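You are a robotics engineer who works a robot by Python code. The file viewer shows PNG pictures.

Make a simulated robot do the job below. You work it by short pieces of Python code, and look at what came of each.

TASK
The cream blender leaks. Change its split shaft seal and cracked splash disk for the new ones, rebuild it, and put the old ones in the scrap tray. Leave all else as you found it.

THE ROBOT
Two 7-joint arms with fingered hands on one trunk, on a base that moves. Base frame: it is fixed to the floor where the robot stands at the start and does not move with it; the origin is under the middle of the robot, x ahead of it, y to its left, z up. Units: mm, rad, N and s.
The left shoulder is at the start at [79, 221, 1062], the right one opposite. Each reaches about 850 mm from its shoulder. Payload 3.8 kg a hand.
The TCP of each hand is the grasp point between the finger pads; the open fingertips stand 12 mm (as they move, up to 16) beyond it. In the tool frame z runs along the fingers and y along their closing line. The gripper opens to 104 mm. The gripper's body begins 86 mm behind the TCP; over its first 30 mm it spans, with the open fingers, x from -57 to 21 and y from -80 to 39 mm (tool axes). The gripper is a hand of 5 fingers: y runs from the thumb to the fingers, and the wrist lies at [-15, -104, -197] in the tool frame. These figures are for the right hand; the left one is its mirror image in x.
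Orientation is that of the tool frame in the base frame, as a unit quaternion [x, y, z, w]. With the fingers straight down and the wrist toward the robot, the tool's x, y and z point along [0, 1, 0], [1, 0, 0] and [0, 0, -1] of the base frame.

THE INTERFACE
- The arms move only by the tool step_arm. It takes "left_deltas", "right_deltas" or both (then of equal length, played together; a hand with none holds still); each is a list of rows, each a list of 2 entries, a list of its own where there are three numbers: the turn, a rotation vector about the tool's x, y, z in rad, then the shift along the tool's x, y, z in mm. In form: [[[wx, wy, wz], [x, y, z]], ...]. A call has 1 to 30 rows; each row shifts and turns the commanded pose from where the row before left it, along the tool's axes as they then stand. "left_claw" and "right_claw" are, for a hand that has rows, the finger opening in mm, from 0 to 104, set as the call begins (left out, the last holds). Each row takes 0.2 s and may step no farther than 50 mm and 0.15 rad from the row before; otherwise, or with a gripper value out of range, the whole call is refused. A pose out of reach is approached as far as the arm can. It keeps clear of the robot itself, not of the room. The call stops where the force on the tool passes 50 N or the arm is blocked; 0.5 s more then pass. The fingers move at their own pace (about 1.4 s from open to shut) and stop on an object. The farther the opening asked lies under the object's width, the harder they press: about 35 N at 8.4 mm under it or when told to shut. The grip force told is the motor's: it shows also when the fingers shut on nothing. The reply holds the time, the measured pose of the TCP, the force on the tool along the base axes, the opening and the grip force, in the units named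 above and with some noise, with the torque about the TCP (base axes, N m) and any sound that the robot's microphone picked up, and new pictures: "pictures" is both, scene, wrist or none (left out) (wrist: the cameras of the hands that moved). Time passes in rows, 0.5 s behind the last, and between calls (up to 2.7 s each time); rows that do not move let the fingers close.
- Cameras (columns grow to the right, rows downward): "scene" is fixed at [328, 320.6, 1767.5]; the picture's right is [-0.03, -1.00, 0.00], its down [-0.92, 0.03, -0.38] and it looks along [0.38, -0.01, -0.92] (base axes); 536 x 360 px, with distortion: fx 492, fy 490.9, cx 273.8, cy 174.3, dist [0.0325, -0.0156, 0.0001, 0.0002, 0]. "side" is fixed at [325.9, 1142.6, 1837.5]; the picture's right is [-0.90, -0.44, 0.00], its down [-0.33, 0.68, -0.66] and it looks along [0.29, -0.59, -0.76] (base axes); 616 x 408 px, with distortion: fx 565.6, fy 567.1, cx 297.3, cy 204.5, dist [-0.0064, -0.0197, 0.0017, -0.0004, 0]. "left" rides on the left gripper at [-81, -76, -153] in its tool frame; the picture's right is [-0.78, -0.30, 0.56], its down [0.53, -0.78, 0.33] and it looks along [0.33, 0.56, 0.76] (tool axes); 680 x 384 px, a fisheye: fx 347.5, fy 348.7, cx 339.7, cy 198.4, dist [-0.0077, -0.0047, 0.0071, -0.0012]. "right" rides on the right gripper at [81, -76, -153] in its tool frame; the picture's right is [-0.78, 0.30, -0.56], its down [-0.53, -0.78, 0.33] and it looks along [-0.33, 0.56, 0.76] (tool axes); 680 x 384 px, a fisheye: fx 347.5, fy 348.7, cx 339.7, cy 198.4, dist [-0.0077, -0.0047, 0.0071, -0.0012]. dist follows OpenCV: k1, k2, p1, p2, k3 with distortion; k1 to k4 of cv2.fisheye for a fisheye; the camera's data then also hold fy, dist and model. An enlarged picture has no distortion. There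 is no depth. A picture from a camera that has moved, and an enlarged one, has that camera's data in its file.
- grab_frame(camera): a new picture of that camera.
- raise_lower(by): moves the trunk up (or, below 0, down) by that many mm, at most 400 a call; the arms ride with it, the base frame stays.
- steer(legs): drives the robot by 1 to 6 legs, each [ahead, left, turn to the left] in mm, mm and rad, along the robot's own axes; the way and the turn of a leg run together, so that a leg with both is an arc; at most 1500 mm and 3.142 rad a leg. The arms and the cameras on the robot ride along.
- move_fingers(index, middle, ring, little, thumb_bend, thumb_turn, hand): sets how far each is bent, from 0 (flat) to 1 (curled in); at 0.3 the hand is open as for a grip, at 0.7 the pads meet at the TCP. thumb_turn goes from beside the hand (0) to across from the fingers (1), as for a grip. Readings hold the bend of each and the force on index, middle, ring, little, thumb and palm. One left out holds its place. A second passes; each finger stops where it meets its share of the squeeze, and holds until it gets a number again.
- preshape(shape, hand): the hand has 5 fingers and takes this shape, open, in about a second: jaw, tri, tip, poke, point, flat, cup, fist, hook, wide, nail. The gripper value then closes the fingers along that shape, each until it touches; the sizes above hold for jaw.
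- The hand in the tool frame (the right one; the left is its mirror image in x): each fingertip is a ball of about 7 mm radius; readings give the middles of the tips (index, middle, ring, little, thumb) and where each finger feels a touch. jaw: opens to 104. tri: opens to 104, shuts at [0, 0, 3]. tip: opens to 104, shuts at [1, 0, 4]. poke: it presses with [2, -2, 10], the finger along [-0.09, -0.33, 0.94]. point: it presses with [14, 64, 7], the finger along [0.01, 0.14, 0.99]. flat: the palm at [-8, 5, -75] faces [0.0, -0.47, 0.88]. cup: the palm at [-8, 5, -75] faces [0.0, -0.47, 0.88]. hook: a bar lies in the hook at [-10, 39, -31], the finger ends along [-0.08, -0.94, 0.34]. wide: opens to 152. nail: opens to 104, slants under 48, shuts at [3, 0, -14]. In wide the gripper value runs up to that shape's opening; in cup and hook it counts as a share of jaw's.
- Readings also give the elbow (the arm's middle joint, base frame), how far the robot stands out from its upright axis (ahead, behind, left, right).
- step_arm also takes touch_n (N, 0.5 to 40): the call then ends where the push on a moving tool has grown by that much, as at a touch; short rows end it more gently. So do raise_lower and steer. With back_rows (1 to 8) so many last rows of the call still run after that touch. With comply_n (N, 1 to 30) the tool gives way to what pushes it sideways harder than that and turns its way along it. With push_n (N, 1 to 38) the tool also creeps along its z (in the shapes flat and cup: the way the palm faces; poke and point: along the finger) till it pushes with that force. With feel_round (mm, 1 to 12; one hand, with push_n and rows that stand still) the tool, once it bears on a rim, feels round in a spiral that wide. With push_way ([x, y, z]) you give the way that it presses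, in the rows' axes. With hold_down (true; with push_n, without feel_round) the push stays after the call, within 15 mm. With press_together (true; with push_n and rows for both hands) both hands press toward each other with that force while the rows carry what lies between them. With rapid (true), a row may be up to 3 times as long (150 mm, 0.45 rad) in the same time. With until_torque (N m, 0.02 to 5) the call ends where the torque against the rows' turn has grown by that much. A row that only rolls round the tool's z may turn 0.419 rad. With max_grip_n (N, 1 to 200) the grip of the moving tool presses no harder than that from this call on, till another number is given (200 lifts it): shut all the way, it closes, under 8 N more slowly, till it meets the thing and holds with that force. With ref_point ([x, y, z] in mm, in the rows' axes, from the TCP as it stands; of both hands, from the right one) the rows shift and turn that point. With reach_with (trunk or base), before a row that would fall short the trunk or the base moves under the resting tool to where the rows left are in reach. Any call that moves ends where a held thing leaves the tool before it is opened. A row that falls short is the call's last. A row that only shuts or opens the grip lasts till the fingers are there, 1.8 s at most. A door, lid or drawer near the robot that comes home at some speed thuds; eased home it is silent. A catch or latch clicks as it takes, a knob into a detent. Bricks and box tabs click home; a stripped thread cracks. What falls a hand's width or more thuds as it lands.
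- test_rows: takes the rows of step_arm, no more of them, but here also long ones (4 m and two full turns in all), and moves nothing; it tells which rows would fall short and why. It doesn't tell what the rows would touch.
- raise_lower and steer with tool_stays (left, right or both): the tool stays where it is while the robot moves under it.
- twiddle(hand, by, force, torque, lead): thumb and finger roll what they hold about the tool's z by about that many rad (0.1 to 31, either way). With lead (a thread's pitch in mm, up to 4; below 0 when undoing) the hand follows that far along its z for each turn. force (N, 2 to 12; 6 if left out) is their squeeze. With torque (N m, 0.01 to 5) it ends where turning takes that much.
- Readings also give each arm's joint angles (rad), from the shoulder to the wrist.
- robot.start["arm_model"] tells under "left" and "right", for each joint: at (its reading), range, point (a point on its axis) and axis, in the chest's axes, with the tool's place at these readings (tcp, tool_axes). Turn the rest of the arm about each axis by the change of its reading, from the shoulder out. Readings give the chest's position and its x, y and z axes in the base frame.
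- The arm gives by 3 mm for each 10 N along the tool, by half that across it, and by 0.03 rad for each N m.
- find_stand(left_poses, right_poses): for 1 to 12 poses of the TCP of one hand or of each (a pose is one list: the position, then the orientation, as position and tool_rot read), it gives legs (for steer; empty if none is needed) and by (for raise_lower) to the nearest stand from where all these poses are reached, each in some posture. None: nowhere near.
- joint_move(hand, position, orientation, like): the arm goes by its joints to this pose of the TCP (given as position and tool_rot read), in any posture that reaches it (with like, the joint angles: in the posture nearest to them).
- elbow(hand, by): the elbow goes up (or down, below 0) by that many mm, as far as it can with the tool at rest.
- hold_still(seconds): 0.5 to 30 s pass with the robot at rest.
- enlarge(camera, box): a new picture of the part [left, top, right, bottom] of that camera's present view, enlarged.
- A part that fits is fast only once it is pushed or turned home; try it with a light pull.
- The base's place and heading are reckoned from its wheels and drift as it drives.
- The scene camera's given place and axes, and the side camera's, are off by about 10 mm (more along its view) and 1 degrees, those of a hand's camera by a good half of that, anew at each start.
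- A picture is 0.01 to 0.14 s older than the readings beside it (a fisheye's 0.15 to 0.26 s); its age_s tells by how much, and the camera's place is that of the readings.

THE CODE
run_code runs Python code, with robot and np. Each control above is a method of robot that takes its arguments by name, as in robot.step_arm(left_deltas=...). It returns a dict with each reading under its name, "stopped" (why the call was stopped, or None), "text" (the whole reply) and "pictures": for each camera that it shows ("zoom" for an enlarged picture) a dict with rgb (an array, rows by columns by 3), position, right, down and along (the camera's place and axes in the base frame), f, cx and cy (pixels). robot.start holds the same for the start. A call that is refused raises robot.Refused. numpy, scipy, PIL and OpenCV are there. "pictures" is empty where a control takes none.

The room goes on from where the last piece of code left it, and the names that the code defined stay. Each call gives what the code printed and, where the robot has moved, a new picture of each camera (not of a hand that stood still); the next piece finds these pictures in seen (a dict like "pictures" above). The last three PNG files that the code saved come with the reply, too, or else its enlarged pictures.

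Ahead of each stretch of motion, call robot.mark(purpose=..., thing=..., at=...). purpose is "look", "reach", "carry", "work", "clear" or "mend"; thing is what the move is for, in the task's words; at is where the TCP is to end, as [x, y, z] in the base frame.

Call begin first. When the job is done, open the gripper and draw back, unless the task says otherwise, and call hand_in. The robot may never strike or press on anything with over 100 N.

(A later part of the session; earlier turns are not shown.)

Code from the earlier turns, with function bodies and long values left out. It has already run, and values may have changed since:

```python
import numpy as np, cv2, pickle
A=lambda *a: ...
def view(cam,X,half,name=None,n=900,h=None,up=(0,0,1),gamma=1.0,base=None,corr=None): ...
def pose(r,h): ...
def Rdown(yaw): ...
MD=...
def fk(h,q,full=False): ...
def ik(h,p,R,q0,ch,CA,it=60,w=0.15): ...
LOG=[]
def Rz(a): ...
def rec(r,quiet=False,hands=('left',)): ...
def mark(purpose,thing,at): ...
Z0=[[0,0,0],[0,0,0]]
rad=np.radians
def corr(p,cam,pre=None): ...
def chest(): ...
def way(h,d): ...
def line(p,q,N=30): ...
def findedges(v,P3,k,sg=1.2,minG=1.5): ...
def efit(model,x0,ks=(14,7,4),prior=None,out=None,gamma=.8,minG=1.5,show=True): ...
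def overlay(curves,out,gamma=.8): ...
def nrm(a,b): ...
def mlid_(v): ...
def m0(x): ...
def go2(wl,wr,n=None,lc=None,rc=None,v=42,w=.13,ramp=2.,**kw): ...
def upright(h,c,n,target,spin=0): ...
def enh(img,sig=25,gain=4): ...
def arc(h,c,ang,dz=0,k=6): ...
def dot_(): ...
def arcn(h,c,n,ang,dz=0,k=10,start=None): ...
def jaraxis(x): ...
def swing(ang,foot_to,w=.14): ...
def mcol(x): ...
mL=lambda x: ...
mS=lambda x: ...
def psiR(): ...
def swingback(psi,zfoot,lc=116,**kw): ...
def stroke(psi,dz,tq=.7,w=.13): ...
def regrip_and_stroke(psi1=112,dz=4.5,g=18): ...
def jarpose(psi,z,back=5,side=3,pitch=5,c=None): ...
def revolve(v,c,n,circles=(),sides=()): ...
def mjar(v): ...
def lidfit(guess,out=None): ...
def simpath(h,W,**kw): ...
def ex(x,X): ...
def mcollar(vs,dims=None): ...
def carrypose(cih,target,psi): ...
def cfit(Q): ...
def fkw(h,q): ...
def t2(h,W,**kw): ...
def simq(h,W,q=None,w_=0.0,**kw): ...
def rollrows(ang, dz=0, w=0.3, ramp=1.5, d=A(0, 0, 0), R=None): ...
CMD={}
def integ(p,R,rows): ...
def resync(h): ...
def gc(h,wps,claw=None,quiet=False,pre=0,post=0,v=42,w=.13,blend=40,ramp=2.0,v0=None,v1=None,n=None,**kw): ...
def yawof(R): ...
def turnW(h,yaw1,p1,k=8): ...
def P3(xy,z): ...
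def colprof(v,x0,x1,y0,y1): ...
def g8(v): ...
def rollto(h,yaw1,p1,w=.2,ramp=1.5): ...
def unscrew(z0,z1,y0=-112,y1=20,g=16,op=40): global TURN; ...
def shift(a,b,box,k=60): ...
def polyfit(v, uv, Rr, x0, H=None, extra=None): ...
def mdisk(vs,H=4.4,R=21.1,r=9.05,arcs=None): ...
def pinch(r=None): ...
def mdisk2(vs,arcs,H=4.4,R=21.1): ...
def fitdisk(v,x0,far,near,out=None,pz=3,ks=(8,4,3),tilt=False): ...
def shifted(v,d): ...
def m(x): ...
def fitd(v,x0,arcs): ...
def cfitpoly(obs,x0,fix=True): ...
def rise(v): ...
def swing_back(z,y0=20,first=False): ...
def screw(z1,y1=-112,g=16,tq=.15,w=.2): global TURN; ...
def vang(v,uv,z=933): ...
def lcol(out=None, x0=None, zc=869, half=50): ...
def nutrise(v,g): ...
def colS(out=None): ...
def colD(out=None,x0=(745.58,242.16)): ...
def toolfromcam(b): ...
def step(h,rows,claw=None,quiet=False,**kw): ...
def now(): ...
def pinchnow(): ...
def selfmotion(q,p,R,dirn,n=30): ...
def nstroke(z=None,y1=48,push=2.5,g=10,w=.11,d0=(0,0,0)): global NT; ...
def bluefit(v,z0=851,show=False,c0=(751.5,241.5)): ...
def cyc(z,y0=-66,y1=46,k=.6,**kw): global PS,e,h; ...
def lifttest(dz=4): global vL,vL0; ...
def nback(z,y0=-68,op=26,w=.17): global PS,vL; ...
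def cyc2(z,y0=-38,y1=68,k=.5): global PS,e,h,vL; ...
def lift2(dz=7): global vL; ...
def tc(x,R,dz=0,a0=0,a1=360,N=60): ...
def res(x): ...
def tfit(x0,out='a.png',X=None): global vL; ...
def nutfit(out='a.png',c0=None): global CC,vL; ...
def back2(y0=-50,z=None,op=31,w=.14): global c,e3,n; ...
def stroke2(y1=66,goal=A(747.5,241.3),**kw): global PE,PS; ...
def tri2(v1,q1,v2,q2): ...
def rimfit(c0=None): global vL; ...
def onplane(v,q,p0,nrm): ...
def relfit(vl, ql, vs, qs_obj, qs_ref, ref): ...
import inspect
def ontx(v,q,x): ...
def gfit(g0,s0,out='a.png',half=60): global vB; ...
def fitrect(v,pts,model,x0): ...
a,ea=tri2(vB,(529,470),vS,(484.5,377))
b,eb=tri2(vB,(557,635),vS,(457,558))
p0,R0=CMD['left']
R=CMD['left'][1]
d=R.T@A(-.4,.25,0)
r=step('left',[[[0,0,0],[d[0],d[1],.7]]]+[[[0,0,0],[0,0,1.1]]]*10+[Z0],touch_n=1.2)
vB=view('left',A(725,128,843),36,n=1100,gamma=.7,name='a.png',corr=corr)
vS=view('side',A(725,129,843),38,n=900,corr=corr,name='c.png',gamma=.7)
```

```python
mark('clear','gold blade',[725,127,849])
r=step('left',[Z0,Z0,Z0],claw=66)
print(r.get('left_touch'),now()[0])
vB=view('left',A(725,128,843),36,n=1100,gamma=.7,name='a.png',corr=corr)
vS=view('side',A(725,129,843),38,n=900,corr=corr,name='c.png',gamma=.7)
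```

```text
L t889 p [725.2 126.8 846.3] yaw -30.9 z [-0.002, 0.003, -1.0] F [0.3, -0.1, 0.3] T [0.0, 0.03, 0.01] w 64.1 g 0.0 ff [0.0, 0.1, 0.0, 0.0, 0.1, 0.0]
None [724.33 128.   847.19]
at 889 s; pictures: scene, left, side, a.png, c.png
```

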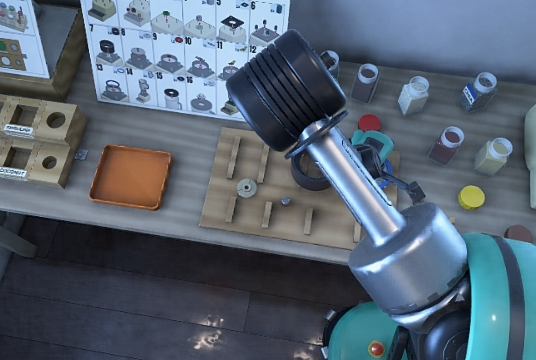

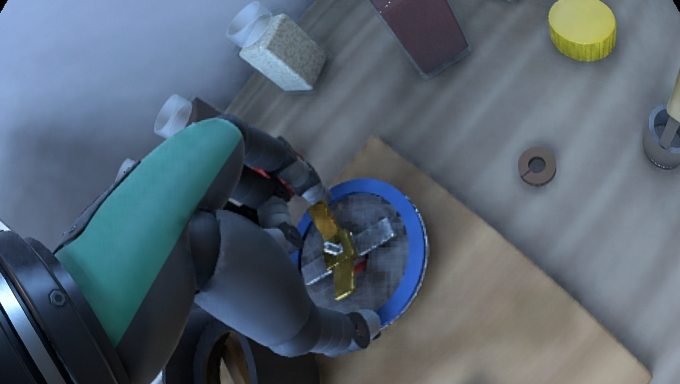

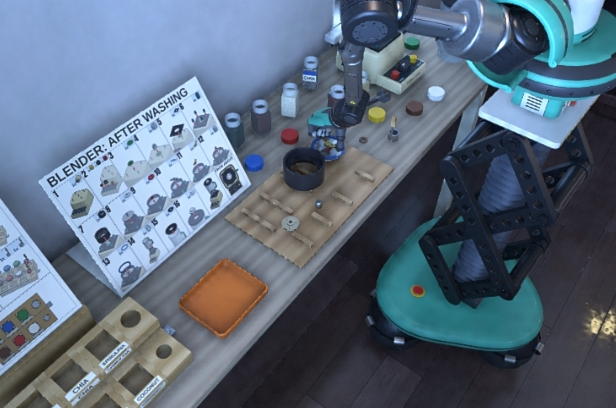

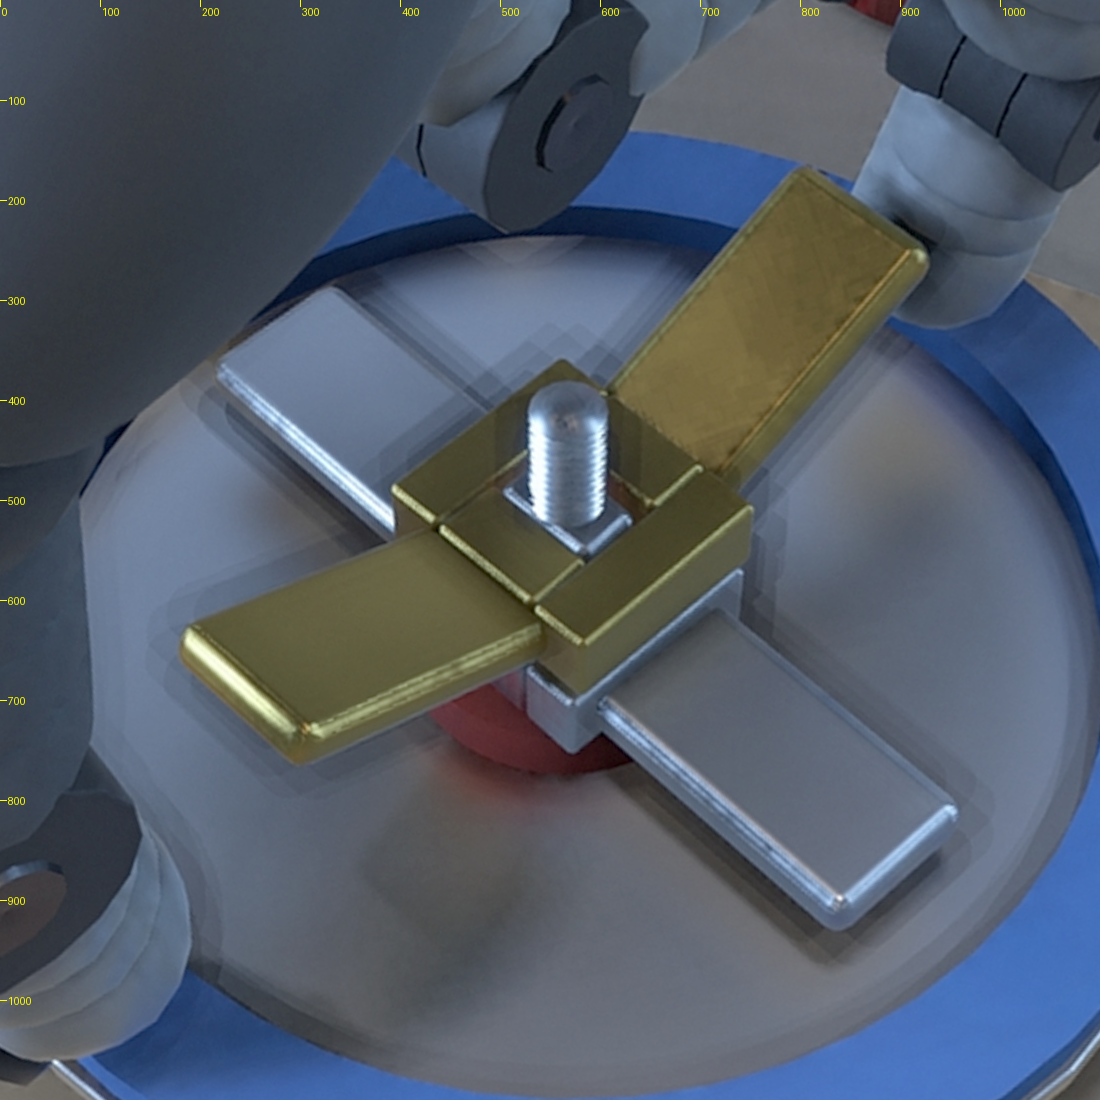

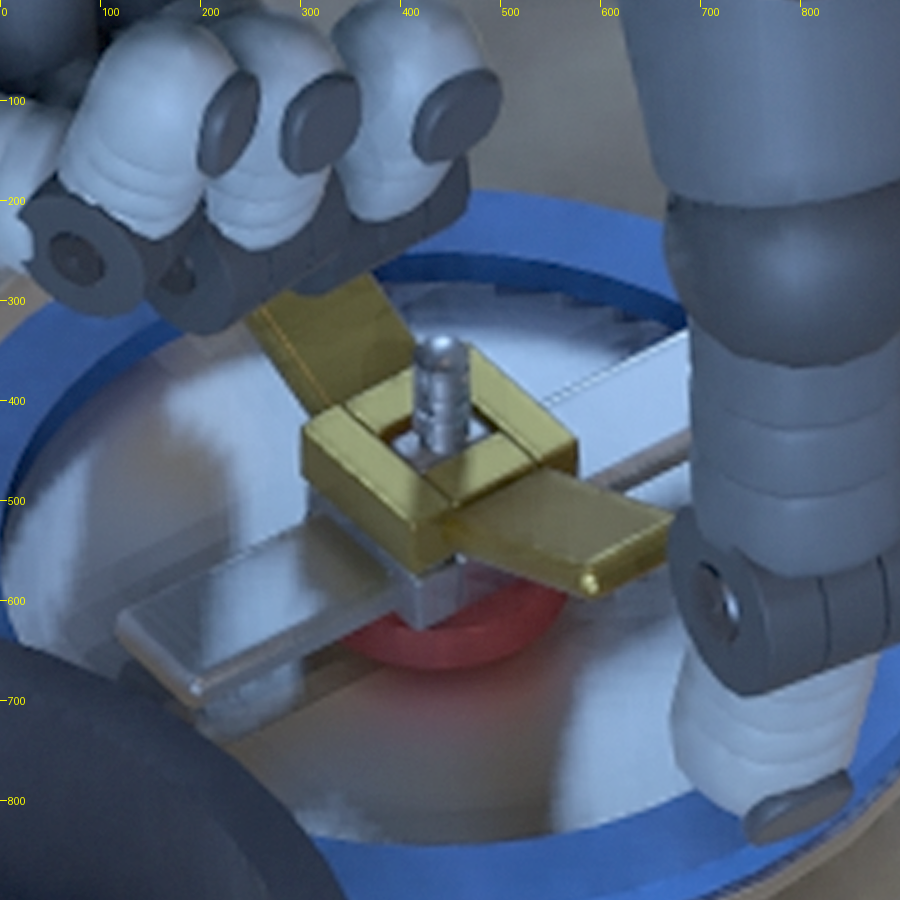

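```python
print(type(LOG),len(LOG)); 
e=LOG[-1]; print(type(e), e if not isinstance(e,dict) else list(e.keys()))
def txt(e): return e.get('text','') if isinstance(e,dict) else str(e)
for i,e in enumerate(LOG):
    t=txt(e)
    if 'roll' in t.lower() or 'stroke' in t.lower():
        print(i,[l for l in t.split('\n') if 'roll' in l.lower() or 'stroke' in l.lower() or l.startswith('time') or l.startswith('left_position')])
```

```text
<class 'list'> 310
<class 'dict'> ['stopped', 'text', 'time_s', 'left_position', 'left_tool_rot', 'left_wrist_force', 'left_mean force', 'left_torque', 'left_gripper_width', 'left_gripper_force', 'left_shape', 'left_bend', 'left_finger forces', 'left_fingertips', 'left_joint angles', 'left_elbow', 'right_position', 'right_tool_rot', 'right_wrist_force', 'right_mean force', 'right_torque', 'right_gripper_width', 'right_gripper_force', 'right_shape', 'right_bend', 'right_finger forces', 'right_fingertips', 'right_joint angles', 'right_elbow', "left joints allow a turn about the tool's z of", 'trunk travel left (down, up)', 'robot x, y, heading', 'stands out', 'chest position', 'chest axes']
100 ['time_s: 306.8', 'left_position: [773.8, -301.0, 933.7]', 'fingers rolled: -5.76', 'strokes: 4']
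at 889 s; pictures: none, as the robot has not moved
```

```python
for i in range(97,106):
    e=LOG[i]; print(i,e['time_s'],e['left_position'],round(yawof(pose(e,'left')[1])),e['left_shape'],e['left_gripper_width'],e['left_wrist_force'],e['left_torque'],e['stopped'])
print(LOG[100]['text'][:600]); print([ (k,v) for k,v in LOG[100].items() if not k.startswith(('left','right','text'))])
for i in range(170,275):
    e=LOG[i]; print(i,e['time_s'],e['left_position'],round(yawof(pose(e,'left')[1])),e['left_shape'],e['left_gripper_width'],e['left_gripper_force'],e['left_wrist_force'],e['left_torque'],e['left_elbow'][2],(e['stopped'] or '')[:30])
```

```text
883.9] 48 tip 10.9 10.8 [0.3, 0.1, -0.8] [-0.01, 0.0, 0.03] 1038.7 
194 605.3 [750.5, 243.1, 887.2] 48 tip 10.8 9.9 [0.8, 0.2, -2.6] [0.01, -0.02, -0.02] 1038.5 
195 606.0 [750.5, 242.3, 882.8] 48 tip 10.8 9.7 [0.4, 0.6, -1.7] [-0.01, -0.02, 0.0] 1042.0 
196 610.5 [750.9, 240.1, 886.3] -38 tip 25.9 0.1 [0.3, -0.1, -0.1] [0.0, 0.02, -0.02] 1170.6 
197 614.5 [748.2, 240.1, 881.2] 68 tip 11.5 10.6 [-0.8, -0.3, 2.6] [0.04, 0.0, -0.03] 1002.4 
198 618.8 [749.5, 240.0, 885.5] -38 tip 25.9 0.1 [-0.2, 0.1, -0.3] [0.02, 0.04, 0.0] 1165.9 
199 622.7 [746.7, 239.4, 881.2] 68 tip 11.7 10.0 [-0.5, -0.7, 3.3] [-0.04, 0.03, -0.04] 1004.6 
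200 627.1 [748.9, 238.5, 887.3] -38 tip 26.3 0.0 [0.1, -0.1, -0.7] [0.03, 0.01, -0.03] 1162.9 
201 630.8 [747.3, 239.5, 884.1] 68 tip 11.8 9.8 [-0.8, -0.4, 2.6] [-0.03, 0.01, -0.03] 1003.9 
202 632.3 [747.3, 240.0, 890.3] 68 tip 12.4 9.3 [0.0, 0.5, -2.6] [-0.02, 0.02, -0.02] 1000.7 
203 633.8 [748.7, 240.9, 885.0] 68 tip 12.3 10.2 [-1.3, 0.2, 0.7] [-0.02, 0.01, 0.01] 1002.2 
204 638.6 [749.6, 237.8, 883.2] -68 tip 26.6 0.0 [0.7, -0.3, -0.6] [-0.04, -0.01, 0.02] 1182.4 
205 644.8 [749.0, 240.1, 880.7] 68 tip 12.2 9.9 [0.7, 1.4, 2.3] [0.05, -0.02, 0.01] 1005.4 
206 649.8 [752.3, 238.9, 884.7] -68 tip 27.2 0.0 [-0.3, 0.2, 0.4] [0.0, 0.03, 0.04] 1184.5 
207 654.3 [749.0, 240.3, 882.0] 68 tip 10.8 9.8 [-0.8, 0.6, 2.7] [0.05, -0.02, -0.07] 1006.2 
208 656.0 [749.1, 240.3, 888.0] 68 tip 10.0 4.7 [-0.2, 0.3, 0.4] [0.01, 0.03, -0.01] 1006.6 
209 656.8 [749.6, 240.0, 884.3] 68 tip 9.9 4.6 [-0.2, 0.0, 0.3] [-0.01, 0.0, 0.02] 1006.7 
210 661.8 [752.1, 240.3, 886.7] -72 tip 27.1 0.0 [0.8, 0.5, -0.8] [-0.03, 0.0, -0.01] 1188.2 
211 667.7 [747.7, 240.7, 883.4] 68 tip 13.0 10.0 [0.7, -0.2, 2.0] [-0.01, 0.03, -0.01] 1009.3 
212 672.5 [751.2, 240.9, 886.2] -72 tip 27.4 0.2 [-0.2, 0.7, -0.7] [-0.01, -0.01, -0.01] 1193.8 
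213 677.4 [747.6, 239.7, 883.6] 68 tip 13.0 9.9 [-0.3, 0.9, 3.5] [0.02, 0.02, 0.02] 1009.3 
214 682.3 [749.9, 239.6, 884.9] -72 tip 26.7 0.1 [-0.4, -0.2, -0.4] [0.0, -0.01, 0.03] 1197.8 
215 685.5 [749.4, 240.3, 880.2] 2 tip 0.0 3.2 [-0.8, -0.2, -0.1] [-0.04, -0.01, -0.01] 1113.9 stopped in row 14 (left hand):
216 687.2 [750.5, 253.5, 866.4] 2 tip 0.0 10.2 [-0.3, -1.0, 1.8] [0.03, 0.01, 0.03] 1114.1 
217 688.6 [750.7, 249.4, 879.4] 2 tip 0.0 10.2 [-0.3, -0.3, 0.2] [-0.01, 0.01, 0.0] 1115.9 
218 691.7 [764.3, 167.0, 878.0] -74 tip 24.8 0.0 [-0.6, 0.1, -0.1] [0.02, -0.02, 0.0] 1275.7 
219 693.1 [763.6, 166.0, 858.2] -74 tip 24.3 0.0 [0.3, -0.7, -0.2] [0.03, -0.01, -0.04] 1271.7 
220 694.9 [763.3, 166.4, 857.7] -74 tip 2.0 13.6 [0.4, 0.4, -0.8] [0.01, 0.0, -0.02] 1270.9 
221 697.2 [761.5, 194.8, 870.9] -74 tip 1.5 14.3 [0.2, -1.1, -1.3] [-0.03, -0.05, 0.0] 1271.2 
222 698.5 [762.8, 193.3, 867.0] -74 tip 1.9 13.8 [-0.6, -0.1, -1.1] [0.06, -0.05, -0.02] 1270.5 stopped in row 3 (left hand): 
223 700.4 [762.9, 193.3, 866.6] -74 tip 26.5 0.1 [0.1, 0.3, -0.6] [-0.01, -0.02, 0.01] 1273.5 
224 702.4 [746.8, 239.5, 895.7] -50 tip 27.9 0.0 [-1.0, 0.1, 0.7] [0.0, -0.01, -0.03] 1182.7 
225 703.4 [750.7, 239.6, 884.7] -50 tip 27.9 0.2 [0.7, -0.9, 1.0] [-0.01, 0.04, 0.05] 1183.8 
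226 707.9 [747.1, 239.7, 880.8] 66 tip 11.6 9.7 [1.0, 0.8, 2.6] [0.01, 0.0, 0.03] 1012.8 
227 712.8 [750.8, 238.8, 887.2] -50 tip 32.1 0.1 [-0.2, -0.2, -0.9] [0.0, -0.02, 0.01] 1180.8 
228 713.4 [744.4, 242.2, 886.1] -50 tip 28.2 3.3 [-0.6, 0.4, -0.5] [0.01, 0.0, -0.03] 1179.9 
229 719.0 [745.1, 240.6, 883.3] 66 tip 14.7 10.0 [-0.1, -0.1, 1.4] [0.02, 0.02, -0.02] 1013.0 
230 723.7 [745.1, 240.0, 885.1] -50 tip 33.3 0.1 [-0.8, -0.7, 0.1] [0.01, -0.03, 0.0] 1177.0 
231 730.0 [744.1, 240.5, 882.0] 66 tip 16.2 10.1 [0.5, -0.4, 2.5] [0.01, 0.01, 0.0] 1009.0 
232 731.1 [744.4, 240.6, 888.3] 66 tip 16.2 9.8 [-0.5, 0.0, 0.2] [0.03, 0.02, -0.02] 1006.8 
233 733.6 [671.6, 305.4, 830.4] 58 tip 15.5 10.5 [-0.1, -0.2, -0.2] [0.03, -0.01, 0.04] 1037.0 
234 735.7 [672.1, 306.6, 820.2] 57 tip 15.6 9.5 [-0.5, -0.5, 0.7] [0.02, -0.01, 0.01] 1038.9 stopped in row 8 (left hand): 
235 737.0 [672.2, 306.8, 819.7] 57 tip 26.3 0.0 [0.3, 0.0, 0.5] [0.0, 0.01, 0.01] 1038.9 
236 739.3 [744.5, 240.7, 879.5] 53 tip 24.1 0.0 [0.5, 0.1, 0.3] [-0.04, 0.04, -0.01] 1019.7 
237 741.2 [743.9, 241.8, 870.5] 53 tip 28.8 0.1 [-0.4, 0.0, -0.9] [0.02, 0.04, 0.02] 1020.1 stopped in row 7 (left hand): 
238 742.6 [743.7, 241.4, 871.1] 53 tip 11.7 7.3 [0.3, 0.5, 2.5] [0.0, 0.04, -0.05] 1019.3 
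239 744.6 [743.7, 241.2, 890.5] 53 tip 0.0 4.7 [0.1, -0.7, -0.6] [0.0, -0.01, 0.04] 1023.5 stopped in row 7 (left hand): 
240 747.5 [745.3, 241.3, 885.5] -43 tip 60.0 0.0 [0.8, 1.0, 0.2] [0.02, 0.0, 0.0] 1162.3 
241 749.2 [744.0, 236.9, 873.8] -43 tip 59.8 0.0 [-0.7, 0.5, -0.7] [0.01, 0.0, 0.02] 1166.2 
242 750.7 [744.0, 237.2, 873.9] -43 tip 52.5 5.2 [-0.6, 0.3, 0.2] [-0.01, 0.01, -0.02] 1166.2 
243 752.5 [742.6, 239.1, 892.1] -43 tip 52.7 4.7 [-0.1, 0.7, -0.7] [0.01, 0.02, 0.01] 1167.3 
244 754.7 [634.6, 208.6, 829.0] -43 tip 52.6 4.8 [-0.4, 0.6, -0.5] [0.0, 0.02, 0.01] 1107.5 
245 756.7 [634.8, 208.3, 820.5] -43 tip 52.2 5.2 [-0.2, 1.5, 0.7] [-0.02, -0.04, 0.0] 1107.7 stopped in row 7 (left hand): 
246 758.5 [634.6, 209.9, 821.7] -43 tip 64.6 0.1 [-0.3, -0.3, -0.3] [-0.01, -0.01, 0.02] 1107.7 
247 759.5 [633.8, 208.4, 842.3] -43 tip 64.6 0.0 [-0.4, 0.1, 0.3] [-0.03, 0.03, -0.02] 1111.5 
248 761.6 [742.8, 240.2, 873.8] -44 tip 24.3 0.0 [0.5, 0.3, 0.5] [-0.02, 0.05, -0.03] 1113.3 
249 764.0 [742.5, 238.2, 861.5] -44 tip 20.2 0.0 [0.5, -0.2, 1.4] [-0.03, -0.02, 0.02] 1111.5 stopped in row 8 (left hand): 
250 765.1 [743.9, 238.0, 862.0] -44 tip 15.7 5.3 [0.2, -0.5, 1.9] [0.03, 0.02, 0.01] 1111.7 
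251 766.3 [744.1, 238.0, 868.9] -44 tip 13.9 2.8 [0.3, 0.4, 0.8] [-0.02, 0.02, -0.02] 1113.4 
252 768.0 [743.6, 238.0, 891.4] -44 tip 14.3 3.0 [0.3, 0.1, 0.0] [0.0, 0.0, 0.0] 1117.4 
253 771.2 [629.6, 264.5, 835.7] -101 tip 14.3 2.7 [0.0, -0.3, -0.5] [0.01, 0.01, 0.0] 1127.7 
254 772.7 [628.1, 262.2, 826.6] -101 tip 14.3 2.8 [0.5, 0.0, 0.1] [0.0, -0.02, -0.01] 1125.6 
255 774.5 [628.2, 262.1, 826.3] -101 tip 26.3 0.1 [1.1, -0.6, 0.1] [0.01, -0.02, -0.02] 1122.4 
256 776.9 [743.2, 239.5, 872.3] -101 tip 29.3 0.1 [0.8, 0.4, 0.0] [0.0, 0.0, 0.05] 1135.3 
257 779.1 [745.1, 239.2, 863.0] -101 tip 27.1 0.0 [0.0, 0.7, 1.4] [-0.02, 0.04, 0.01] 1129.2 stopped in row 8 (left hand): 
258 780.5 [744.9, 238.8, 862.9] -101 tip 26.3 0.1 [-0.6, 0.0, 6.1] [-0.08, 0.05, 0.01] 1128.8 
259 780.8 [743.6, 238.4, 862.3] -101 tip 26.5 0.1 [-0.4, 0.0, 3.2] [-0.09, 0.01, -0.01] 1124.3 
260 782.3 [743.3, 238.1, 861.8] -101 tip 13.0 3.5 [-0.1, 0.4, 3.1] [0.03, -0.01, 0.0] 1124.9 
261 785.0 [743.5, 238.5, 866.9] -44 tip 19.0 0.1 [1.1, 0.3, 0.0] [0.0, 0.0, 0.04] 1146.9 
262 787.7 [744.5, 239.3, 866.3] -44 tip 1.2 11.9 [0.8, 0.3, 3.5] [-0.02, -0.02, 0.0] 1144.4 
263 789.2 [743.8, 238.4, 876.2] -44 tip 0.9 12.3 [1.2, -0.5, -1.4] [0.0, -0.05, 0.01] 1149.4 
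264 792.9 [734.3, 129.1, 868.8] -44 tip 0.4 11.8 [-0.9, -0.2, -2.0] [-0.01, -0.04, -0.01] 1152.9 
265 794.8 [733.5, 129.7, 848.9] -44 tip 1.8 11.9 [-3.9, -0.1, -0.4] [-0.01, 0.04, 0.0] 1143.5 stopped in row 7 (left hand): 
266 795.8 [726.9, 128.4, 849.4] -44 tip 0.7 12.1 [1.1, 1.0, -0.1] [-0.01, -0.04, -0.03] 1147.6 
267 797.1 [727.7, 128.2, 847.5] -44 tip 1.1 12.0 [0.4, 1.1, -0.5] [-0.01, -0.01, 0.0] 1141.0 stopped in row 4 (left hand): 
268 799.4 [727.3, 129.7, 850.9] -44 tip 40.6 0.1 [-0.7, 0.3, 0.4] [0.0, 0.03, 0.0] 1147.4 
269 800.3 [727.3, 129.8, 850.7] -44 nail 103.9 0.1 [0.5, -0.2, 0.0] [0.01, 0.01, 0.01] 1147.4 
270 802.1 [728.6, 129.3, 831.4] -44 nail 32.9 0.0 [0.0, 0.8, 0.6] [0.0, 0.0, -0.01] 1133.8 
271 804.2 [729.1, 128.0, 823.6] -44 nail 33.6 0.0 [0.6, 1.1, 0.5] [0.02, 0.02, 0.02] 1130.0 stopped in row 8 (left hand): 
272 806.4 [729.2, 127.9, 823.5] -44 nail 16.3 5.1 [-0.3, 1.7, 2.9] [-0.02, 0.01, -0.02] 1127.4 
273 807.6 [727.1, 129.4, 831.5] -44 nail 15.6 4.7 [0.2, 0.0, -0.5] [-0.04, -0.02, 0.0] 1136.4 
274 809.5 [728.3, 128.8, 859.9] -44 nail 15.6 4.8 [0.2, -1.3, 0.5] [-0.01, -0.03, -0.04] 1152.2
at 889 s; pictures: none, as the robot has not moved
```

```python
for i in list(range(96,112))+list(range(176,196)):
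    e=LOG[i]; print(i,e['time_s'],e['left_position'],round(yawof(pose(e,'left')[1])),e['left_shape'],e['left_gripper_width'],e['left_gripper_force'],e['left_wrist_force'],e['left_torque'],(e['stopped'] or '')[:70])
print([l for l in LOG[100]['text'].split('\n') if not l.startswith(('left_','right_'))])
```

```text
96 259.8 [776.2, -299.0, 934.2] 20 tri 20.4 16.1 [0.3, 0.9, -6.5] [-0.02, 0.03, -0.03] 
97 263.4 [778.5, -298.2, 933.5] -14 tri 44.2 0.1 [0.6, -0.1, -0.1] [0.0, -0.02, 0.0] 
98 264.3 [778.0, -298.4, 933.4] -13 tip 93.9 0.0 [1.1, 0.3, -0.9] [0.02, -0.02, 0.02] 
99 266.7 [776.3, -298.6, 928.9] -13 tip 33.2 0.2 [-0.4, 0.0, 0.4] [0.01, 0.02, 0.0] 
100 306.8 [773.8, -301.0, 933.7] 16 tip 24.2 7.1 [-0.3, 1.1, -0.7] [0.0, 0.01, 0.04] it has come off its thread and is still held
101 310.8 [786.5, -254.2, 929.4] -90 tip 26.4 8.9 [0.5, 0.0, 0.3] [0.0, 0.03, 0.03] 
102 312.4 [786.8, -256.1, 923.8] -90 tip 27.2 9.0 [0.2, -0.3, 0.2] [-0.02, 0.0, 0.02] stopped in row 5 (left hand): the force on the tool changed by as much
103 314.2 [786.8, -255.2, 924.6] -90 tip 36.1 0.0 [0.4, 0.2, -0.6] [0.01, -0.02, 0.0] 
104 317.2 [777.0, -297.4, 957.2] -39 tip 36.5 0.2 [0.7, -0.7, 0.0] [0.0, -0.01, 0.03] 
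105 318.1 [777.1, -297.5, 957.4] -39 nail 101.8 0.0 [0.0, -0.4, 0.5] [-0.02, -0.01, -0.01] 
106 321.9 [778.0, -297.8, 922.0] -39 nail 26.1 0.0 [-0.2, -0.2, 0.1] [-0.03, -0.01, 0.01] 
107 324.3 [778.5, -297.6, 904.5] -39 nail 26.1 0.0 [0.9, -0.3, 1.9] [-0.02, 0.03, 0.02] stopped in row 10 (left hand): the force on the tool changed by as muc
108 325.4 [779.2, -296.6, 903.4] -39 nail 15.6 8.8 [-0.2, -0.4, 0.5] [0.02, 0.05, -0.03] stopped in row 1 (left hand): the held thing left the tool; the comman
109 326.7 [779.3, -297.7, 903.2] -39 nail 13.8 5.2 [-0.8, 1.2, 4.3] [-0.04, -0.06, 0.06] 
110 328.4 [777.9, -296.4, 931.4] -39 nail 13.6 4.7 [-0.2, -0.8, 0.0] [-0.01, 0.03, 0.0] 
111 333.6 [703.8, 391.5, 826.6] -8 nail 13.3 5.3 [-0.5, 1.0, 0.1] [0.0, -0.01, 0.02] 
176 544.0 [746.1, 241.2, 877.4] 48 tip 12.5 10.1 [0.5, 1.2, 3.2] [0.01, -0.05, -0.04] 
177 547.9 [747.9, 241.1, 878.9] -68 tip 27.3 0.0 [1.2, -0.2, -0.1] [0.02, -0.02, 0.01] 
178 553.5 [745.8, 242.7, 877.3] 48 tip 10.3 10.2 [-1.5, 0.4, 2.3] [0.01, 0.01, 0.0] 
179 557.7 [748.0, 239.4, 881.0] -68 tip 28.3 0.1 [-1.1, 0.1, -0.1] [-0.01, -0.01, -0.01] 
180 558.4 [753.0, 240.3, 881.3] -68 tip 28.3 0.1 [-0.5, 0.2, -0.2] [0.02, -0.01, -0.02] 
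181 563.2 [751.9, 242.4, 878.3] 48 tip 14.8 9.4 [-0.1, 0.7, 2.8] [0.01, 0.02, -0.04] 
182 565.2 [750.1, 241.6, 882.5] 48 tip 30.7 0.0 [0.9, -0.1, 0.2] [0.0, -0.01, 0.02] 
183 567.3 [749.4, 241.2, 884.5] 48 tip 30.4 0.2 [0.0, -0.7, -0.8] [0.04, 0.0, 0.02] 
184 571.1 [751.8, 240.2, 882.3] -68 tip 26.9 0.0 [-0.1, 0.5, 0.9] [0.02, 0.0, 0.03] 
185 571.6 [753.6, 237.8, 881.7] -68 tip 25.5 0.1 [-0.2, 0.0, -0.8] [-0.02, -0.01, 0.0] 
186 577.3 [749.0, 241.7, 879.6] 48 tip 10.9 9.5 [0.8, 0.8, 3.0] [0.0, 0.02, -0.01] 
187 581.6 [752.8, 240.6, 882.8] -68 tip 25.5 0.0 [-0.2, -0.3, -1.3] [0.0, 0.02, -0.03] 
188 586.1 [748.9, 241.5, 879.5] 46 tip 8.9 10.4 [-0.6, 0.2, 3.8] [0.01, -0.04, 0.03] 
189 590.1 [750.9, 242.0, 884.0] -66 tip 27.1 0.0 [-1.2, 0.7, 1.4] [-0.04, 0.02, 0.01] 
190 594.3 [749.2, 241.5, 881.0] 46 tip 15.3 10.1 [0.4, -0.8, 3.0] [0.01, -0.01, -0.04] 
191 598.3 [752.5, 239.1, 883.8] -66 tip 27.1 0.0 [0.6, 0.0, 1.5] [0.03, 0.02, 0.02] 
192 602.6 [750.5, 242.3, 880.8] 48 tip 12.2 9.7 [-0.6, 1.3, 4.3] [0.05, -0.01, -0.02] 
193 604.2 [750.2, 240.8, 883.9] 48 tip 10.9 10.8 [0.3, 0.1, -0.8] [-0.01, 0.0, 0.03] 
194 605.3 [750.5, 243.1, 887.2] 48 tip 10.8 9.9 [0.8, 0.2, -2.6] [0.01, -0.02, -0.02] 
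195 606.0 [750.5, 242.3, 882.8] 48 tip 10.8 9.7 [0.4, 0.6, -1.7] [-0.01, -0.02, 0.0] 
['time_s: 306.8', 'trunk travel left (down, up): [-330.0, 126.0]', 'robot x, y, heading: [295.0, -58.5, -0.24]', 'stands out: [602.0, 351.0, 331.0, 474.0]', 'chest position: [281.0, -59.1, 1258.9]', 'chest axes: [[0.9695, -0.2412, -0.0436], [0.2415, 0.9704, 0.0001], [0.0422, -0.0107, 0.9991]]', 'fingers rolled: -5.76', 'strokes: 4', 'stopped: it has come off its thread and is still held']
at 889 s; pictures: none, as the robot has not moved
```

```python
R0=CMD['left'][1]; p0=CMD['left'][0]
W=[(P3(p0,885),R0),(A(680,230,890),Rdown(rad(20))),(A(672,306.5,880),Rdown(rad(57))),(A(672,306.5,821),Rdown(rad(57)))]
print(t2('left',W))
print(LOG[235]['left_joint angles'],LOG[227]['left_joint angles'],LOG[229]['left_joint angles'],LOG[269]['left_joint angles'],LOG[-1]['left_joint angles'])
print(LOG[-1]["left joints allow a turn about the tool's z of"])
print(robot.start['arm_model']['left'])
```

```text
(17, 'left hand would fall short: row 6, 7, 8, 9, 10, 11, 12, 13, 14, 15 (row 6: joint 2, 5 at its end (1 is at the shoulder); short by 13.0 mm and 0.122 rad; another posture o')
[-0.583, 0.511, 0.246, 2.166, -0.075, -1.443, 1.386] [-0.778, 1.227, 0.468, 1.901, 1.623, -0.745, -0.693] [-0.108, 0.564, -0.003, 2.089, -0.086, -1.864, 1.477] [-0.37, 1.196, -0.098, 2.086, 0.984, -0.668, 0.012] [-0.925, 2.325, -0.044, 2.147, 2.766, 0.49, -0.738]
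[1.571, -0.175]
{'at': [0.3653, 0.98855, 0.78208, 2.23036, 1.25629, -1.99596, 0.22777], 'range': [[-1.15192, 2.96706], [-0.40143, 2.56563], [-2.56563, 2.56563], [0.03491, 2.51327], [-2.86234, 2.86234], [-2.00713, 2.00713], [-3.00197, 3.00197]], 'point': [[39.7, 152.0, 0.2], [39.7, 221.0, 0.2], [56.9, 294.2, -44.8], [110.4, 476.4, -125.9], [148.1, 481.3, -23.7], [200.9, 435.5, 188.0], [243.7, 435.5, 153.5]], 'axis': [[0.0, -1.0, -0.0001], [0.9339, 0.0, 0.3574], [-0.1965, -0.8353, 0.5134], [0.87, -0.39, -0.3015], [-0.2369, 0.2056, -0.9495], [-0.1419, -0.9742, -0.1756], [-0.7778, 0.0001, 0.6285]], 'slides': [False, False, False, False, False, False, False], 'tcp': [350.1, 420.5, 22.1], 'tool_axes': [[0.0, 1.0, -0.0001], [0.97, 0.0, 0.243], [0.243, -0.0001, -0.97]]}
at 889 s; pictures: scene, side
```

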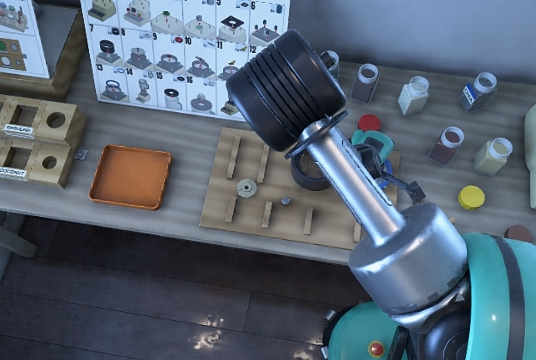

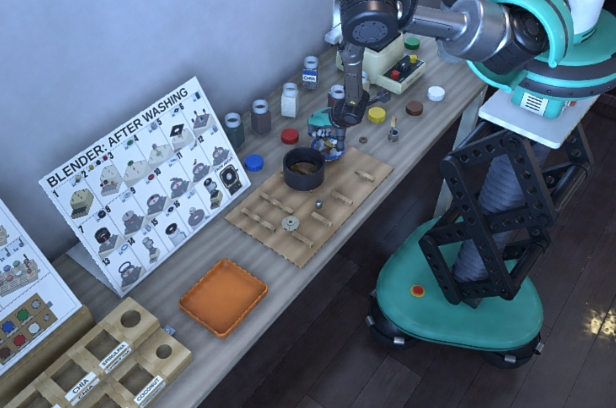

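```python
r=step('left',[[[0,0,0],[0,0,-d]] for d in (4,9,12,10,5)])
mark('reach','blade nut',[672,306.5,821])
r=rec(robot.elbow(hand='left',by=-260)); print(r['left_joint angles'],r['left_elbow'],r['stopped'])
resync('left'); p0,R0=CMD['left']
W=[(A(680,230,890),Rdown(rad(20))),(A(672,306.5,880),Rdown(rad(50))),(A(672,306.5,821),Rdown(rad(50)))]
print(t2('left',W))
```

```text
L t890 p [724.3 127.2 884.8] yaw -30.8 z [-0.003, 0.005, -1.0] F [-0.3, -0.3, -0.4] T [0.02, -0.02, 0.05] w 64.1 g 0.1 ff [0.0, 0.0, 0.0, 0.0, 0.1, 0.0]
L t891 p [724.5 127.  884.8] yaw -30.9 z [-0.002, 0.003, -1.0] F [-1.1, -0.2, -0.3] T [0.01, -0.01, 0.03] w 64.1 g 0.0 ff [0.0, 0.0, 0.0, 0.0, 0.0, 0.0]
   stopped: None ['left hand out of reach, approached as far as the arm can: row 1']
[-0.731, 2.37, -0.145, 2.238, 2.801, 0.44, -0.723] [583.6, 306.9, 1388.7] None
(15, 'left hand would fall short: row 5, 6, 7, 8, 9, 10, 11, 12, 13 (row 5: joint 2, 5 at its end (1 is at the shoulder); short by 15.0 mm and 0.122 rad; another posture of the')
at 891 s; pictures: scene, left, side
```

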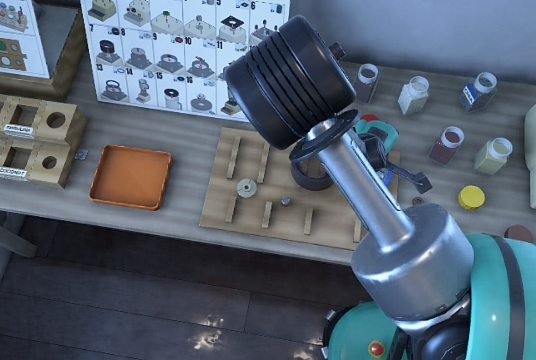

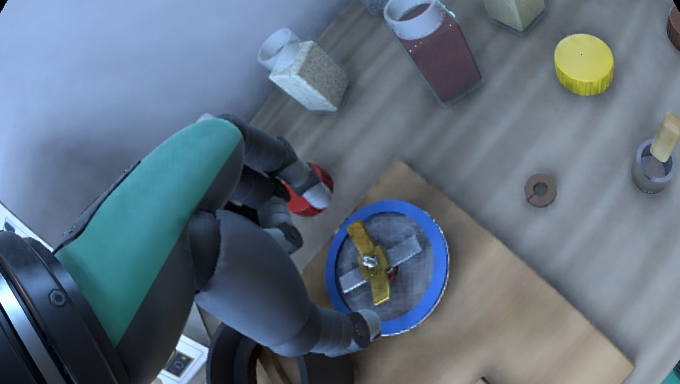

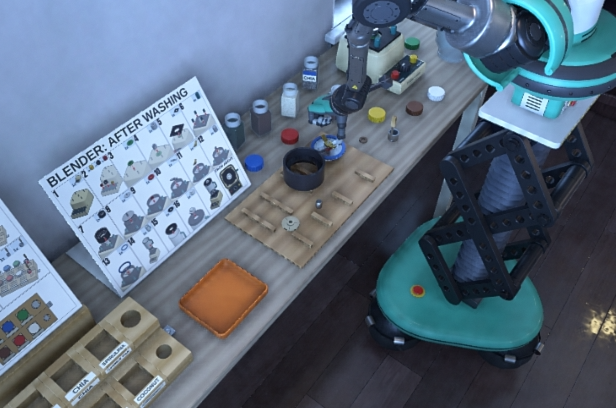

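```python
print(r['text'][-600:])
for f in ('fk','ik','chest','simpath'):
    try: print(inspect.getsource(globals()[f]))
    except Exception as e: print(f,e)
q=A(r['left_joint angles']); o=fk('left',q,True); print([np.shape(x) for x in o]); print(o); print(chest())
```

```text
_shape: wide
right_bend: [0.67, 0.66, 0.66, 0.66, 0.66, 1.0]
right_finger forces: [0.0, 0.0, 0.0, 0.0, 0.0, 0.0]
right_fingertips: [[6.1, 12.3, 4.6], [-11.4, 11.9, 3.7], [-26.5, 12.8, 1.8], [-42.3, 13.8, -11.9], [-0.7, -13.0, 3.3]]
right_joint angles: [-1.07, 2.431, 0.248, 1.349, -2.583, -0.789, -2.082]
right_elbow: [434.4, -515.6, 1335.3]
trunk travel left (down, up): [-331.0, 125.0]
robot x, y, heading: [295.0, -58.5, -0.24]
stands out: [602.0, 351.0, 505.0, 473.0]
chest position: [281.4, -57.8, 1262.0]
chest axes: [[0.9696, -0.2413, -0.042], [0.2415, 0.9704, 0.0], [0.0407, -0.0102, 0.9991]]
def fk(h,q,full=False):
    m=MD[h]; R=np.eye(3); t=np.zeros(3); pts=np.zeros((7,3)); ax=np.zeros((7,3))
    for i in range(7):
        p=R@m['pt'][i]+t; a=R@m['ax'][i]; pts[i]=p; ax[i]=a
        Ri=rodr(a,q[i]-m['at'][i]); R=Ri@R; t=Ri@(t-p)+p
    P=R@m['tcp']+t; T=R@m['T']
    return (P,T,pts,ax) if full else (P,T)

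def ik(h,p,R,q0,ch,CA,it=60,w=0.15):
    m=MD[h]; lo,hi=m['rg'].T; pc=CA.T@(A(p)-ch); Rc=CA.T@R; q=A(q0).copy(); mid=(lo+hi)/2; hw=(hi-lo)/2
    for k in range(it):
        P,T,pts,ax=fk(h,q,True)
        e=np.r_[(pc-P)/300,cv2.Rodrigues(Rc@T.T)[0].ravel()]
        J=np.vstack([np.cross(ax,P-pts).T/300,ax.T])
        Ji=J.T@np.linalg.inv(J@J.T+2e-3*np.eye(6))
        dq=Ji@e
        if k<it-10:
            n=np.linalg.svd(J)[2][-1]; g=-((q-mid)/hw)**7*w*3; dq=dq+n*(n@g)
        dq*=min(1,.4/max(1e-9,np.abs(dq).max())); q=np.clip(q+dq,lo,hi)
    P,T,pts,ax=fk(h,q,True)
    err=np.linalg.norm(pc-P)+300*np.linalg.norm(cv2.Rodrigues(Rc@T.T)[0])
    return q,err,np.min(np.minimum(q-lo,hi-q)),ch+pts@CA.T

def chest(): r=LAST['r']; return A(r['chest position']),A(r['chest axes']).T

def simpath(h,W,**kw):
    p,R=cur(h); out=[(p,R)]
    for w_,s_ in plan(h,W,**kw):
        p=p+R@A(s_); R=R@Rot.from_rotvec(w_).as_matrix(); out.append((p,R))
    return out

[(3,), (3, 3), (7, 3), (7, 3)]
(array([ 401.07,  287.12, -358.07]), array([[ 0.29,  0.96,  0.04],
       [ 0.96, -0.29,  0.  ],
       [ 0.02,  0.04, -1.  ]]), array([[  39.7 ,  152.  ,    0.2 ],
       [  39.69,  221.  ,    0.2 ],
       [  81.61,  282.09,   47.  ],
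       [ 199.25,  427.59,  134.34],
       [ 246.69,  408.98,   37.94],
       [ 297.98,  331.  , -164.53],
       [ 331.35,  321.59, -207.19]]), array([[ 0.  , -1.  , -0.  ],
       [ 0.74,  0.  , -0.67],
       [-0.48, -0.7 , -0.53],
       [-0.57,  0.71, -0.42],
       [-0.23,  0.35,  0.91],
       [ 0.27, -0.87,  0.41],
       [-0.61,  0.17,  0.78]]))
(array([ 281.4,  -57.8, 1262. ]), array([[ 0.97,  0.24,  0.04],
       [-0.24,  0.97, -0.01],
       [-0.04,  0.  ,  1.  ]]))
at 891 s; pictures: none, as the robot has not moved
```

```python
ch,CA=chest(); lo,hi=MD['left']['rg'].T
def nulltrace(p,R,q0,sg,N=60,ds=.1,pr=5):
    q=ik('left',p,R,q0,ch,CA,it=40,w=0)[0]; n0=None; out=[]
    for k in range(N):
        P,T,pts,ax=fk('left',q,True); J=np.vstack([np.cross(ax,P-pts).T/300,ax.T]); n=np.linalg.svd(J)[2][-1]
        if n0 is None: n=n*np.sign(n[4])*sg
        else: n=n*np.sign(n@n0)
        n0=n; s=ik('left',p,R,q+ds*n,ch,CA,it=12,w=0); q=s[0]; out.append(s)
        if k%pr==0 or s[2]<.02: print('  ',q.round(2),round(s[1],1),round(s[2],2),s[3][3].round())
        if s[2]<.02: break
    return out
p0,R0=CMD['left']
print('here, j5 falling'); o=nulltrace(p0,R0,q,-1,pr=3,N=45)
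for yw in (-31,-50):
    S=simq('left',[(A(672,306.5,885),Rdown(rad(yw)))]); print('nut yaw',yw,S[-1].round(2)); o=nulltrace(A(672,306.5,885),Rdown(rad(yw)),S[-1][:7],-1,N=45)
```

```text
here, j5 falling
   [-0.75  2.41 -0.15  2.23  2.75  0.46 -0.65] 0.0 0.11 [ 589.  299. 1389.]
   [-0.78  2.53 -0.18  2.23  2.62  0.51 -0.42] 0.0 0.03 [ 602.  266. 1401.]
   [-0.79  2.57 -0.19  2.23  2.6   0.53 -0.37] 0.3 0.0 [ 605.  258. 1403.]
nut yaw -31 [ 0.87  1.99 -1.65  2.1   2.01 -0.15 -0.69  0.  ]
   [ 0.92  2.   -1.69  2.1   1.95 -0.17 -0.64] 0.0 0.41 [ 368.  435. 1317.]
   [ 1.24  2.03 -1.91  2.1   1.72 -0.29 -0.5 ] 0.0 0.41 [ 342.  438. 1289.]
   [ 1.61  2.11 -2.14  2.1   1.56 -0.47 -0.46] 0.0 0.41 [ 311.  433. 1245.]
   [ 1.96  2.27 -2.31  2.1   1.43 -0.7  -0.5 ] 0.0 0.26 [ 280.  414. 1184.]
   [ 2.26  2.49 -2.38  2.1   1.29 -0.97 -0.58] 0.0 0.07 [ 262.  373. 1110.]
   [ 2.35  2.57 -2.38  2.1   1.24 -1.06 -0.61] 0.7 0.0 [ 262.  356. 1088.]
nut yaw -50 [ 0.91  1.94 -1.63  1.98  2.48 -0.41 -1.4   0.  ]
   [ 0.97  1.94 -1.68  1.98  2.43 -0.43 -1.36] 0.0 0.44 [ 378.  437. 1306.]
   [ 1.29  1.97 -1.91  1.98  2.19 -0.51 -1.2 ] 0.0 0.53 [ 356.  439. 1279.]
   [ 1.63  2.04 -2.13  1.98  1.97 -0.63 -1.07] 0.0 0.44 [ 332.  437. 1243.]
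   [ 1.97  2.17 -2.3   1.98  1.75 -0.82 -0.98] 0.0 0.26 [ 307.  424. 1191.]
   [ 2.28  2.37 -2.38  1.98  1.54 -1.07 -0.96] 0.0 0.18 [ 290.  393. 1124.]
   [ 2.5   2.55 -2.39  1.98  1.38 -1.29 -0.99] 0.0 0.01 [ 290.  353. 1068.]
at 891 s; pictures: none, as the robot has not moved
```

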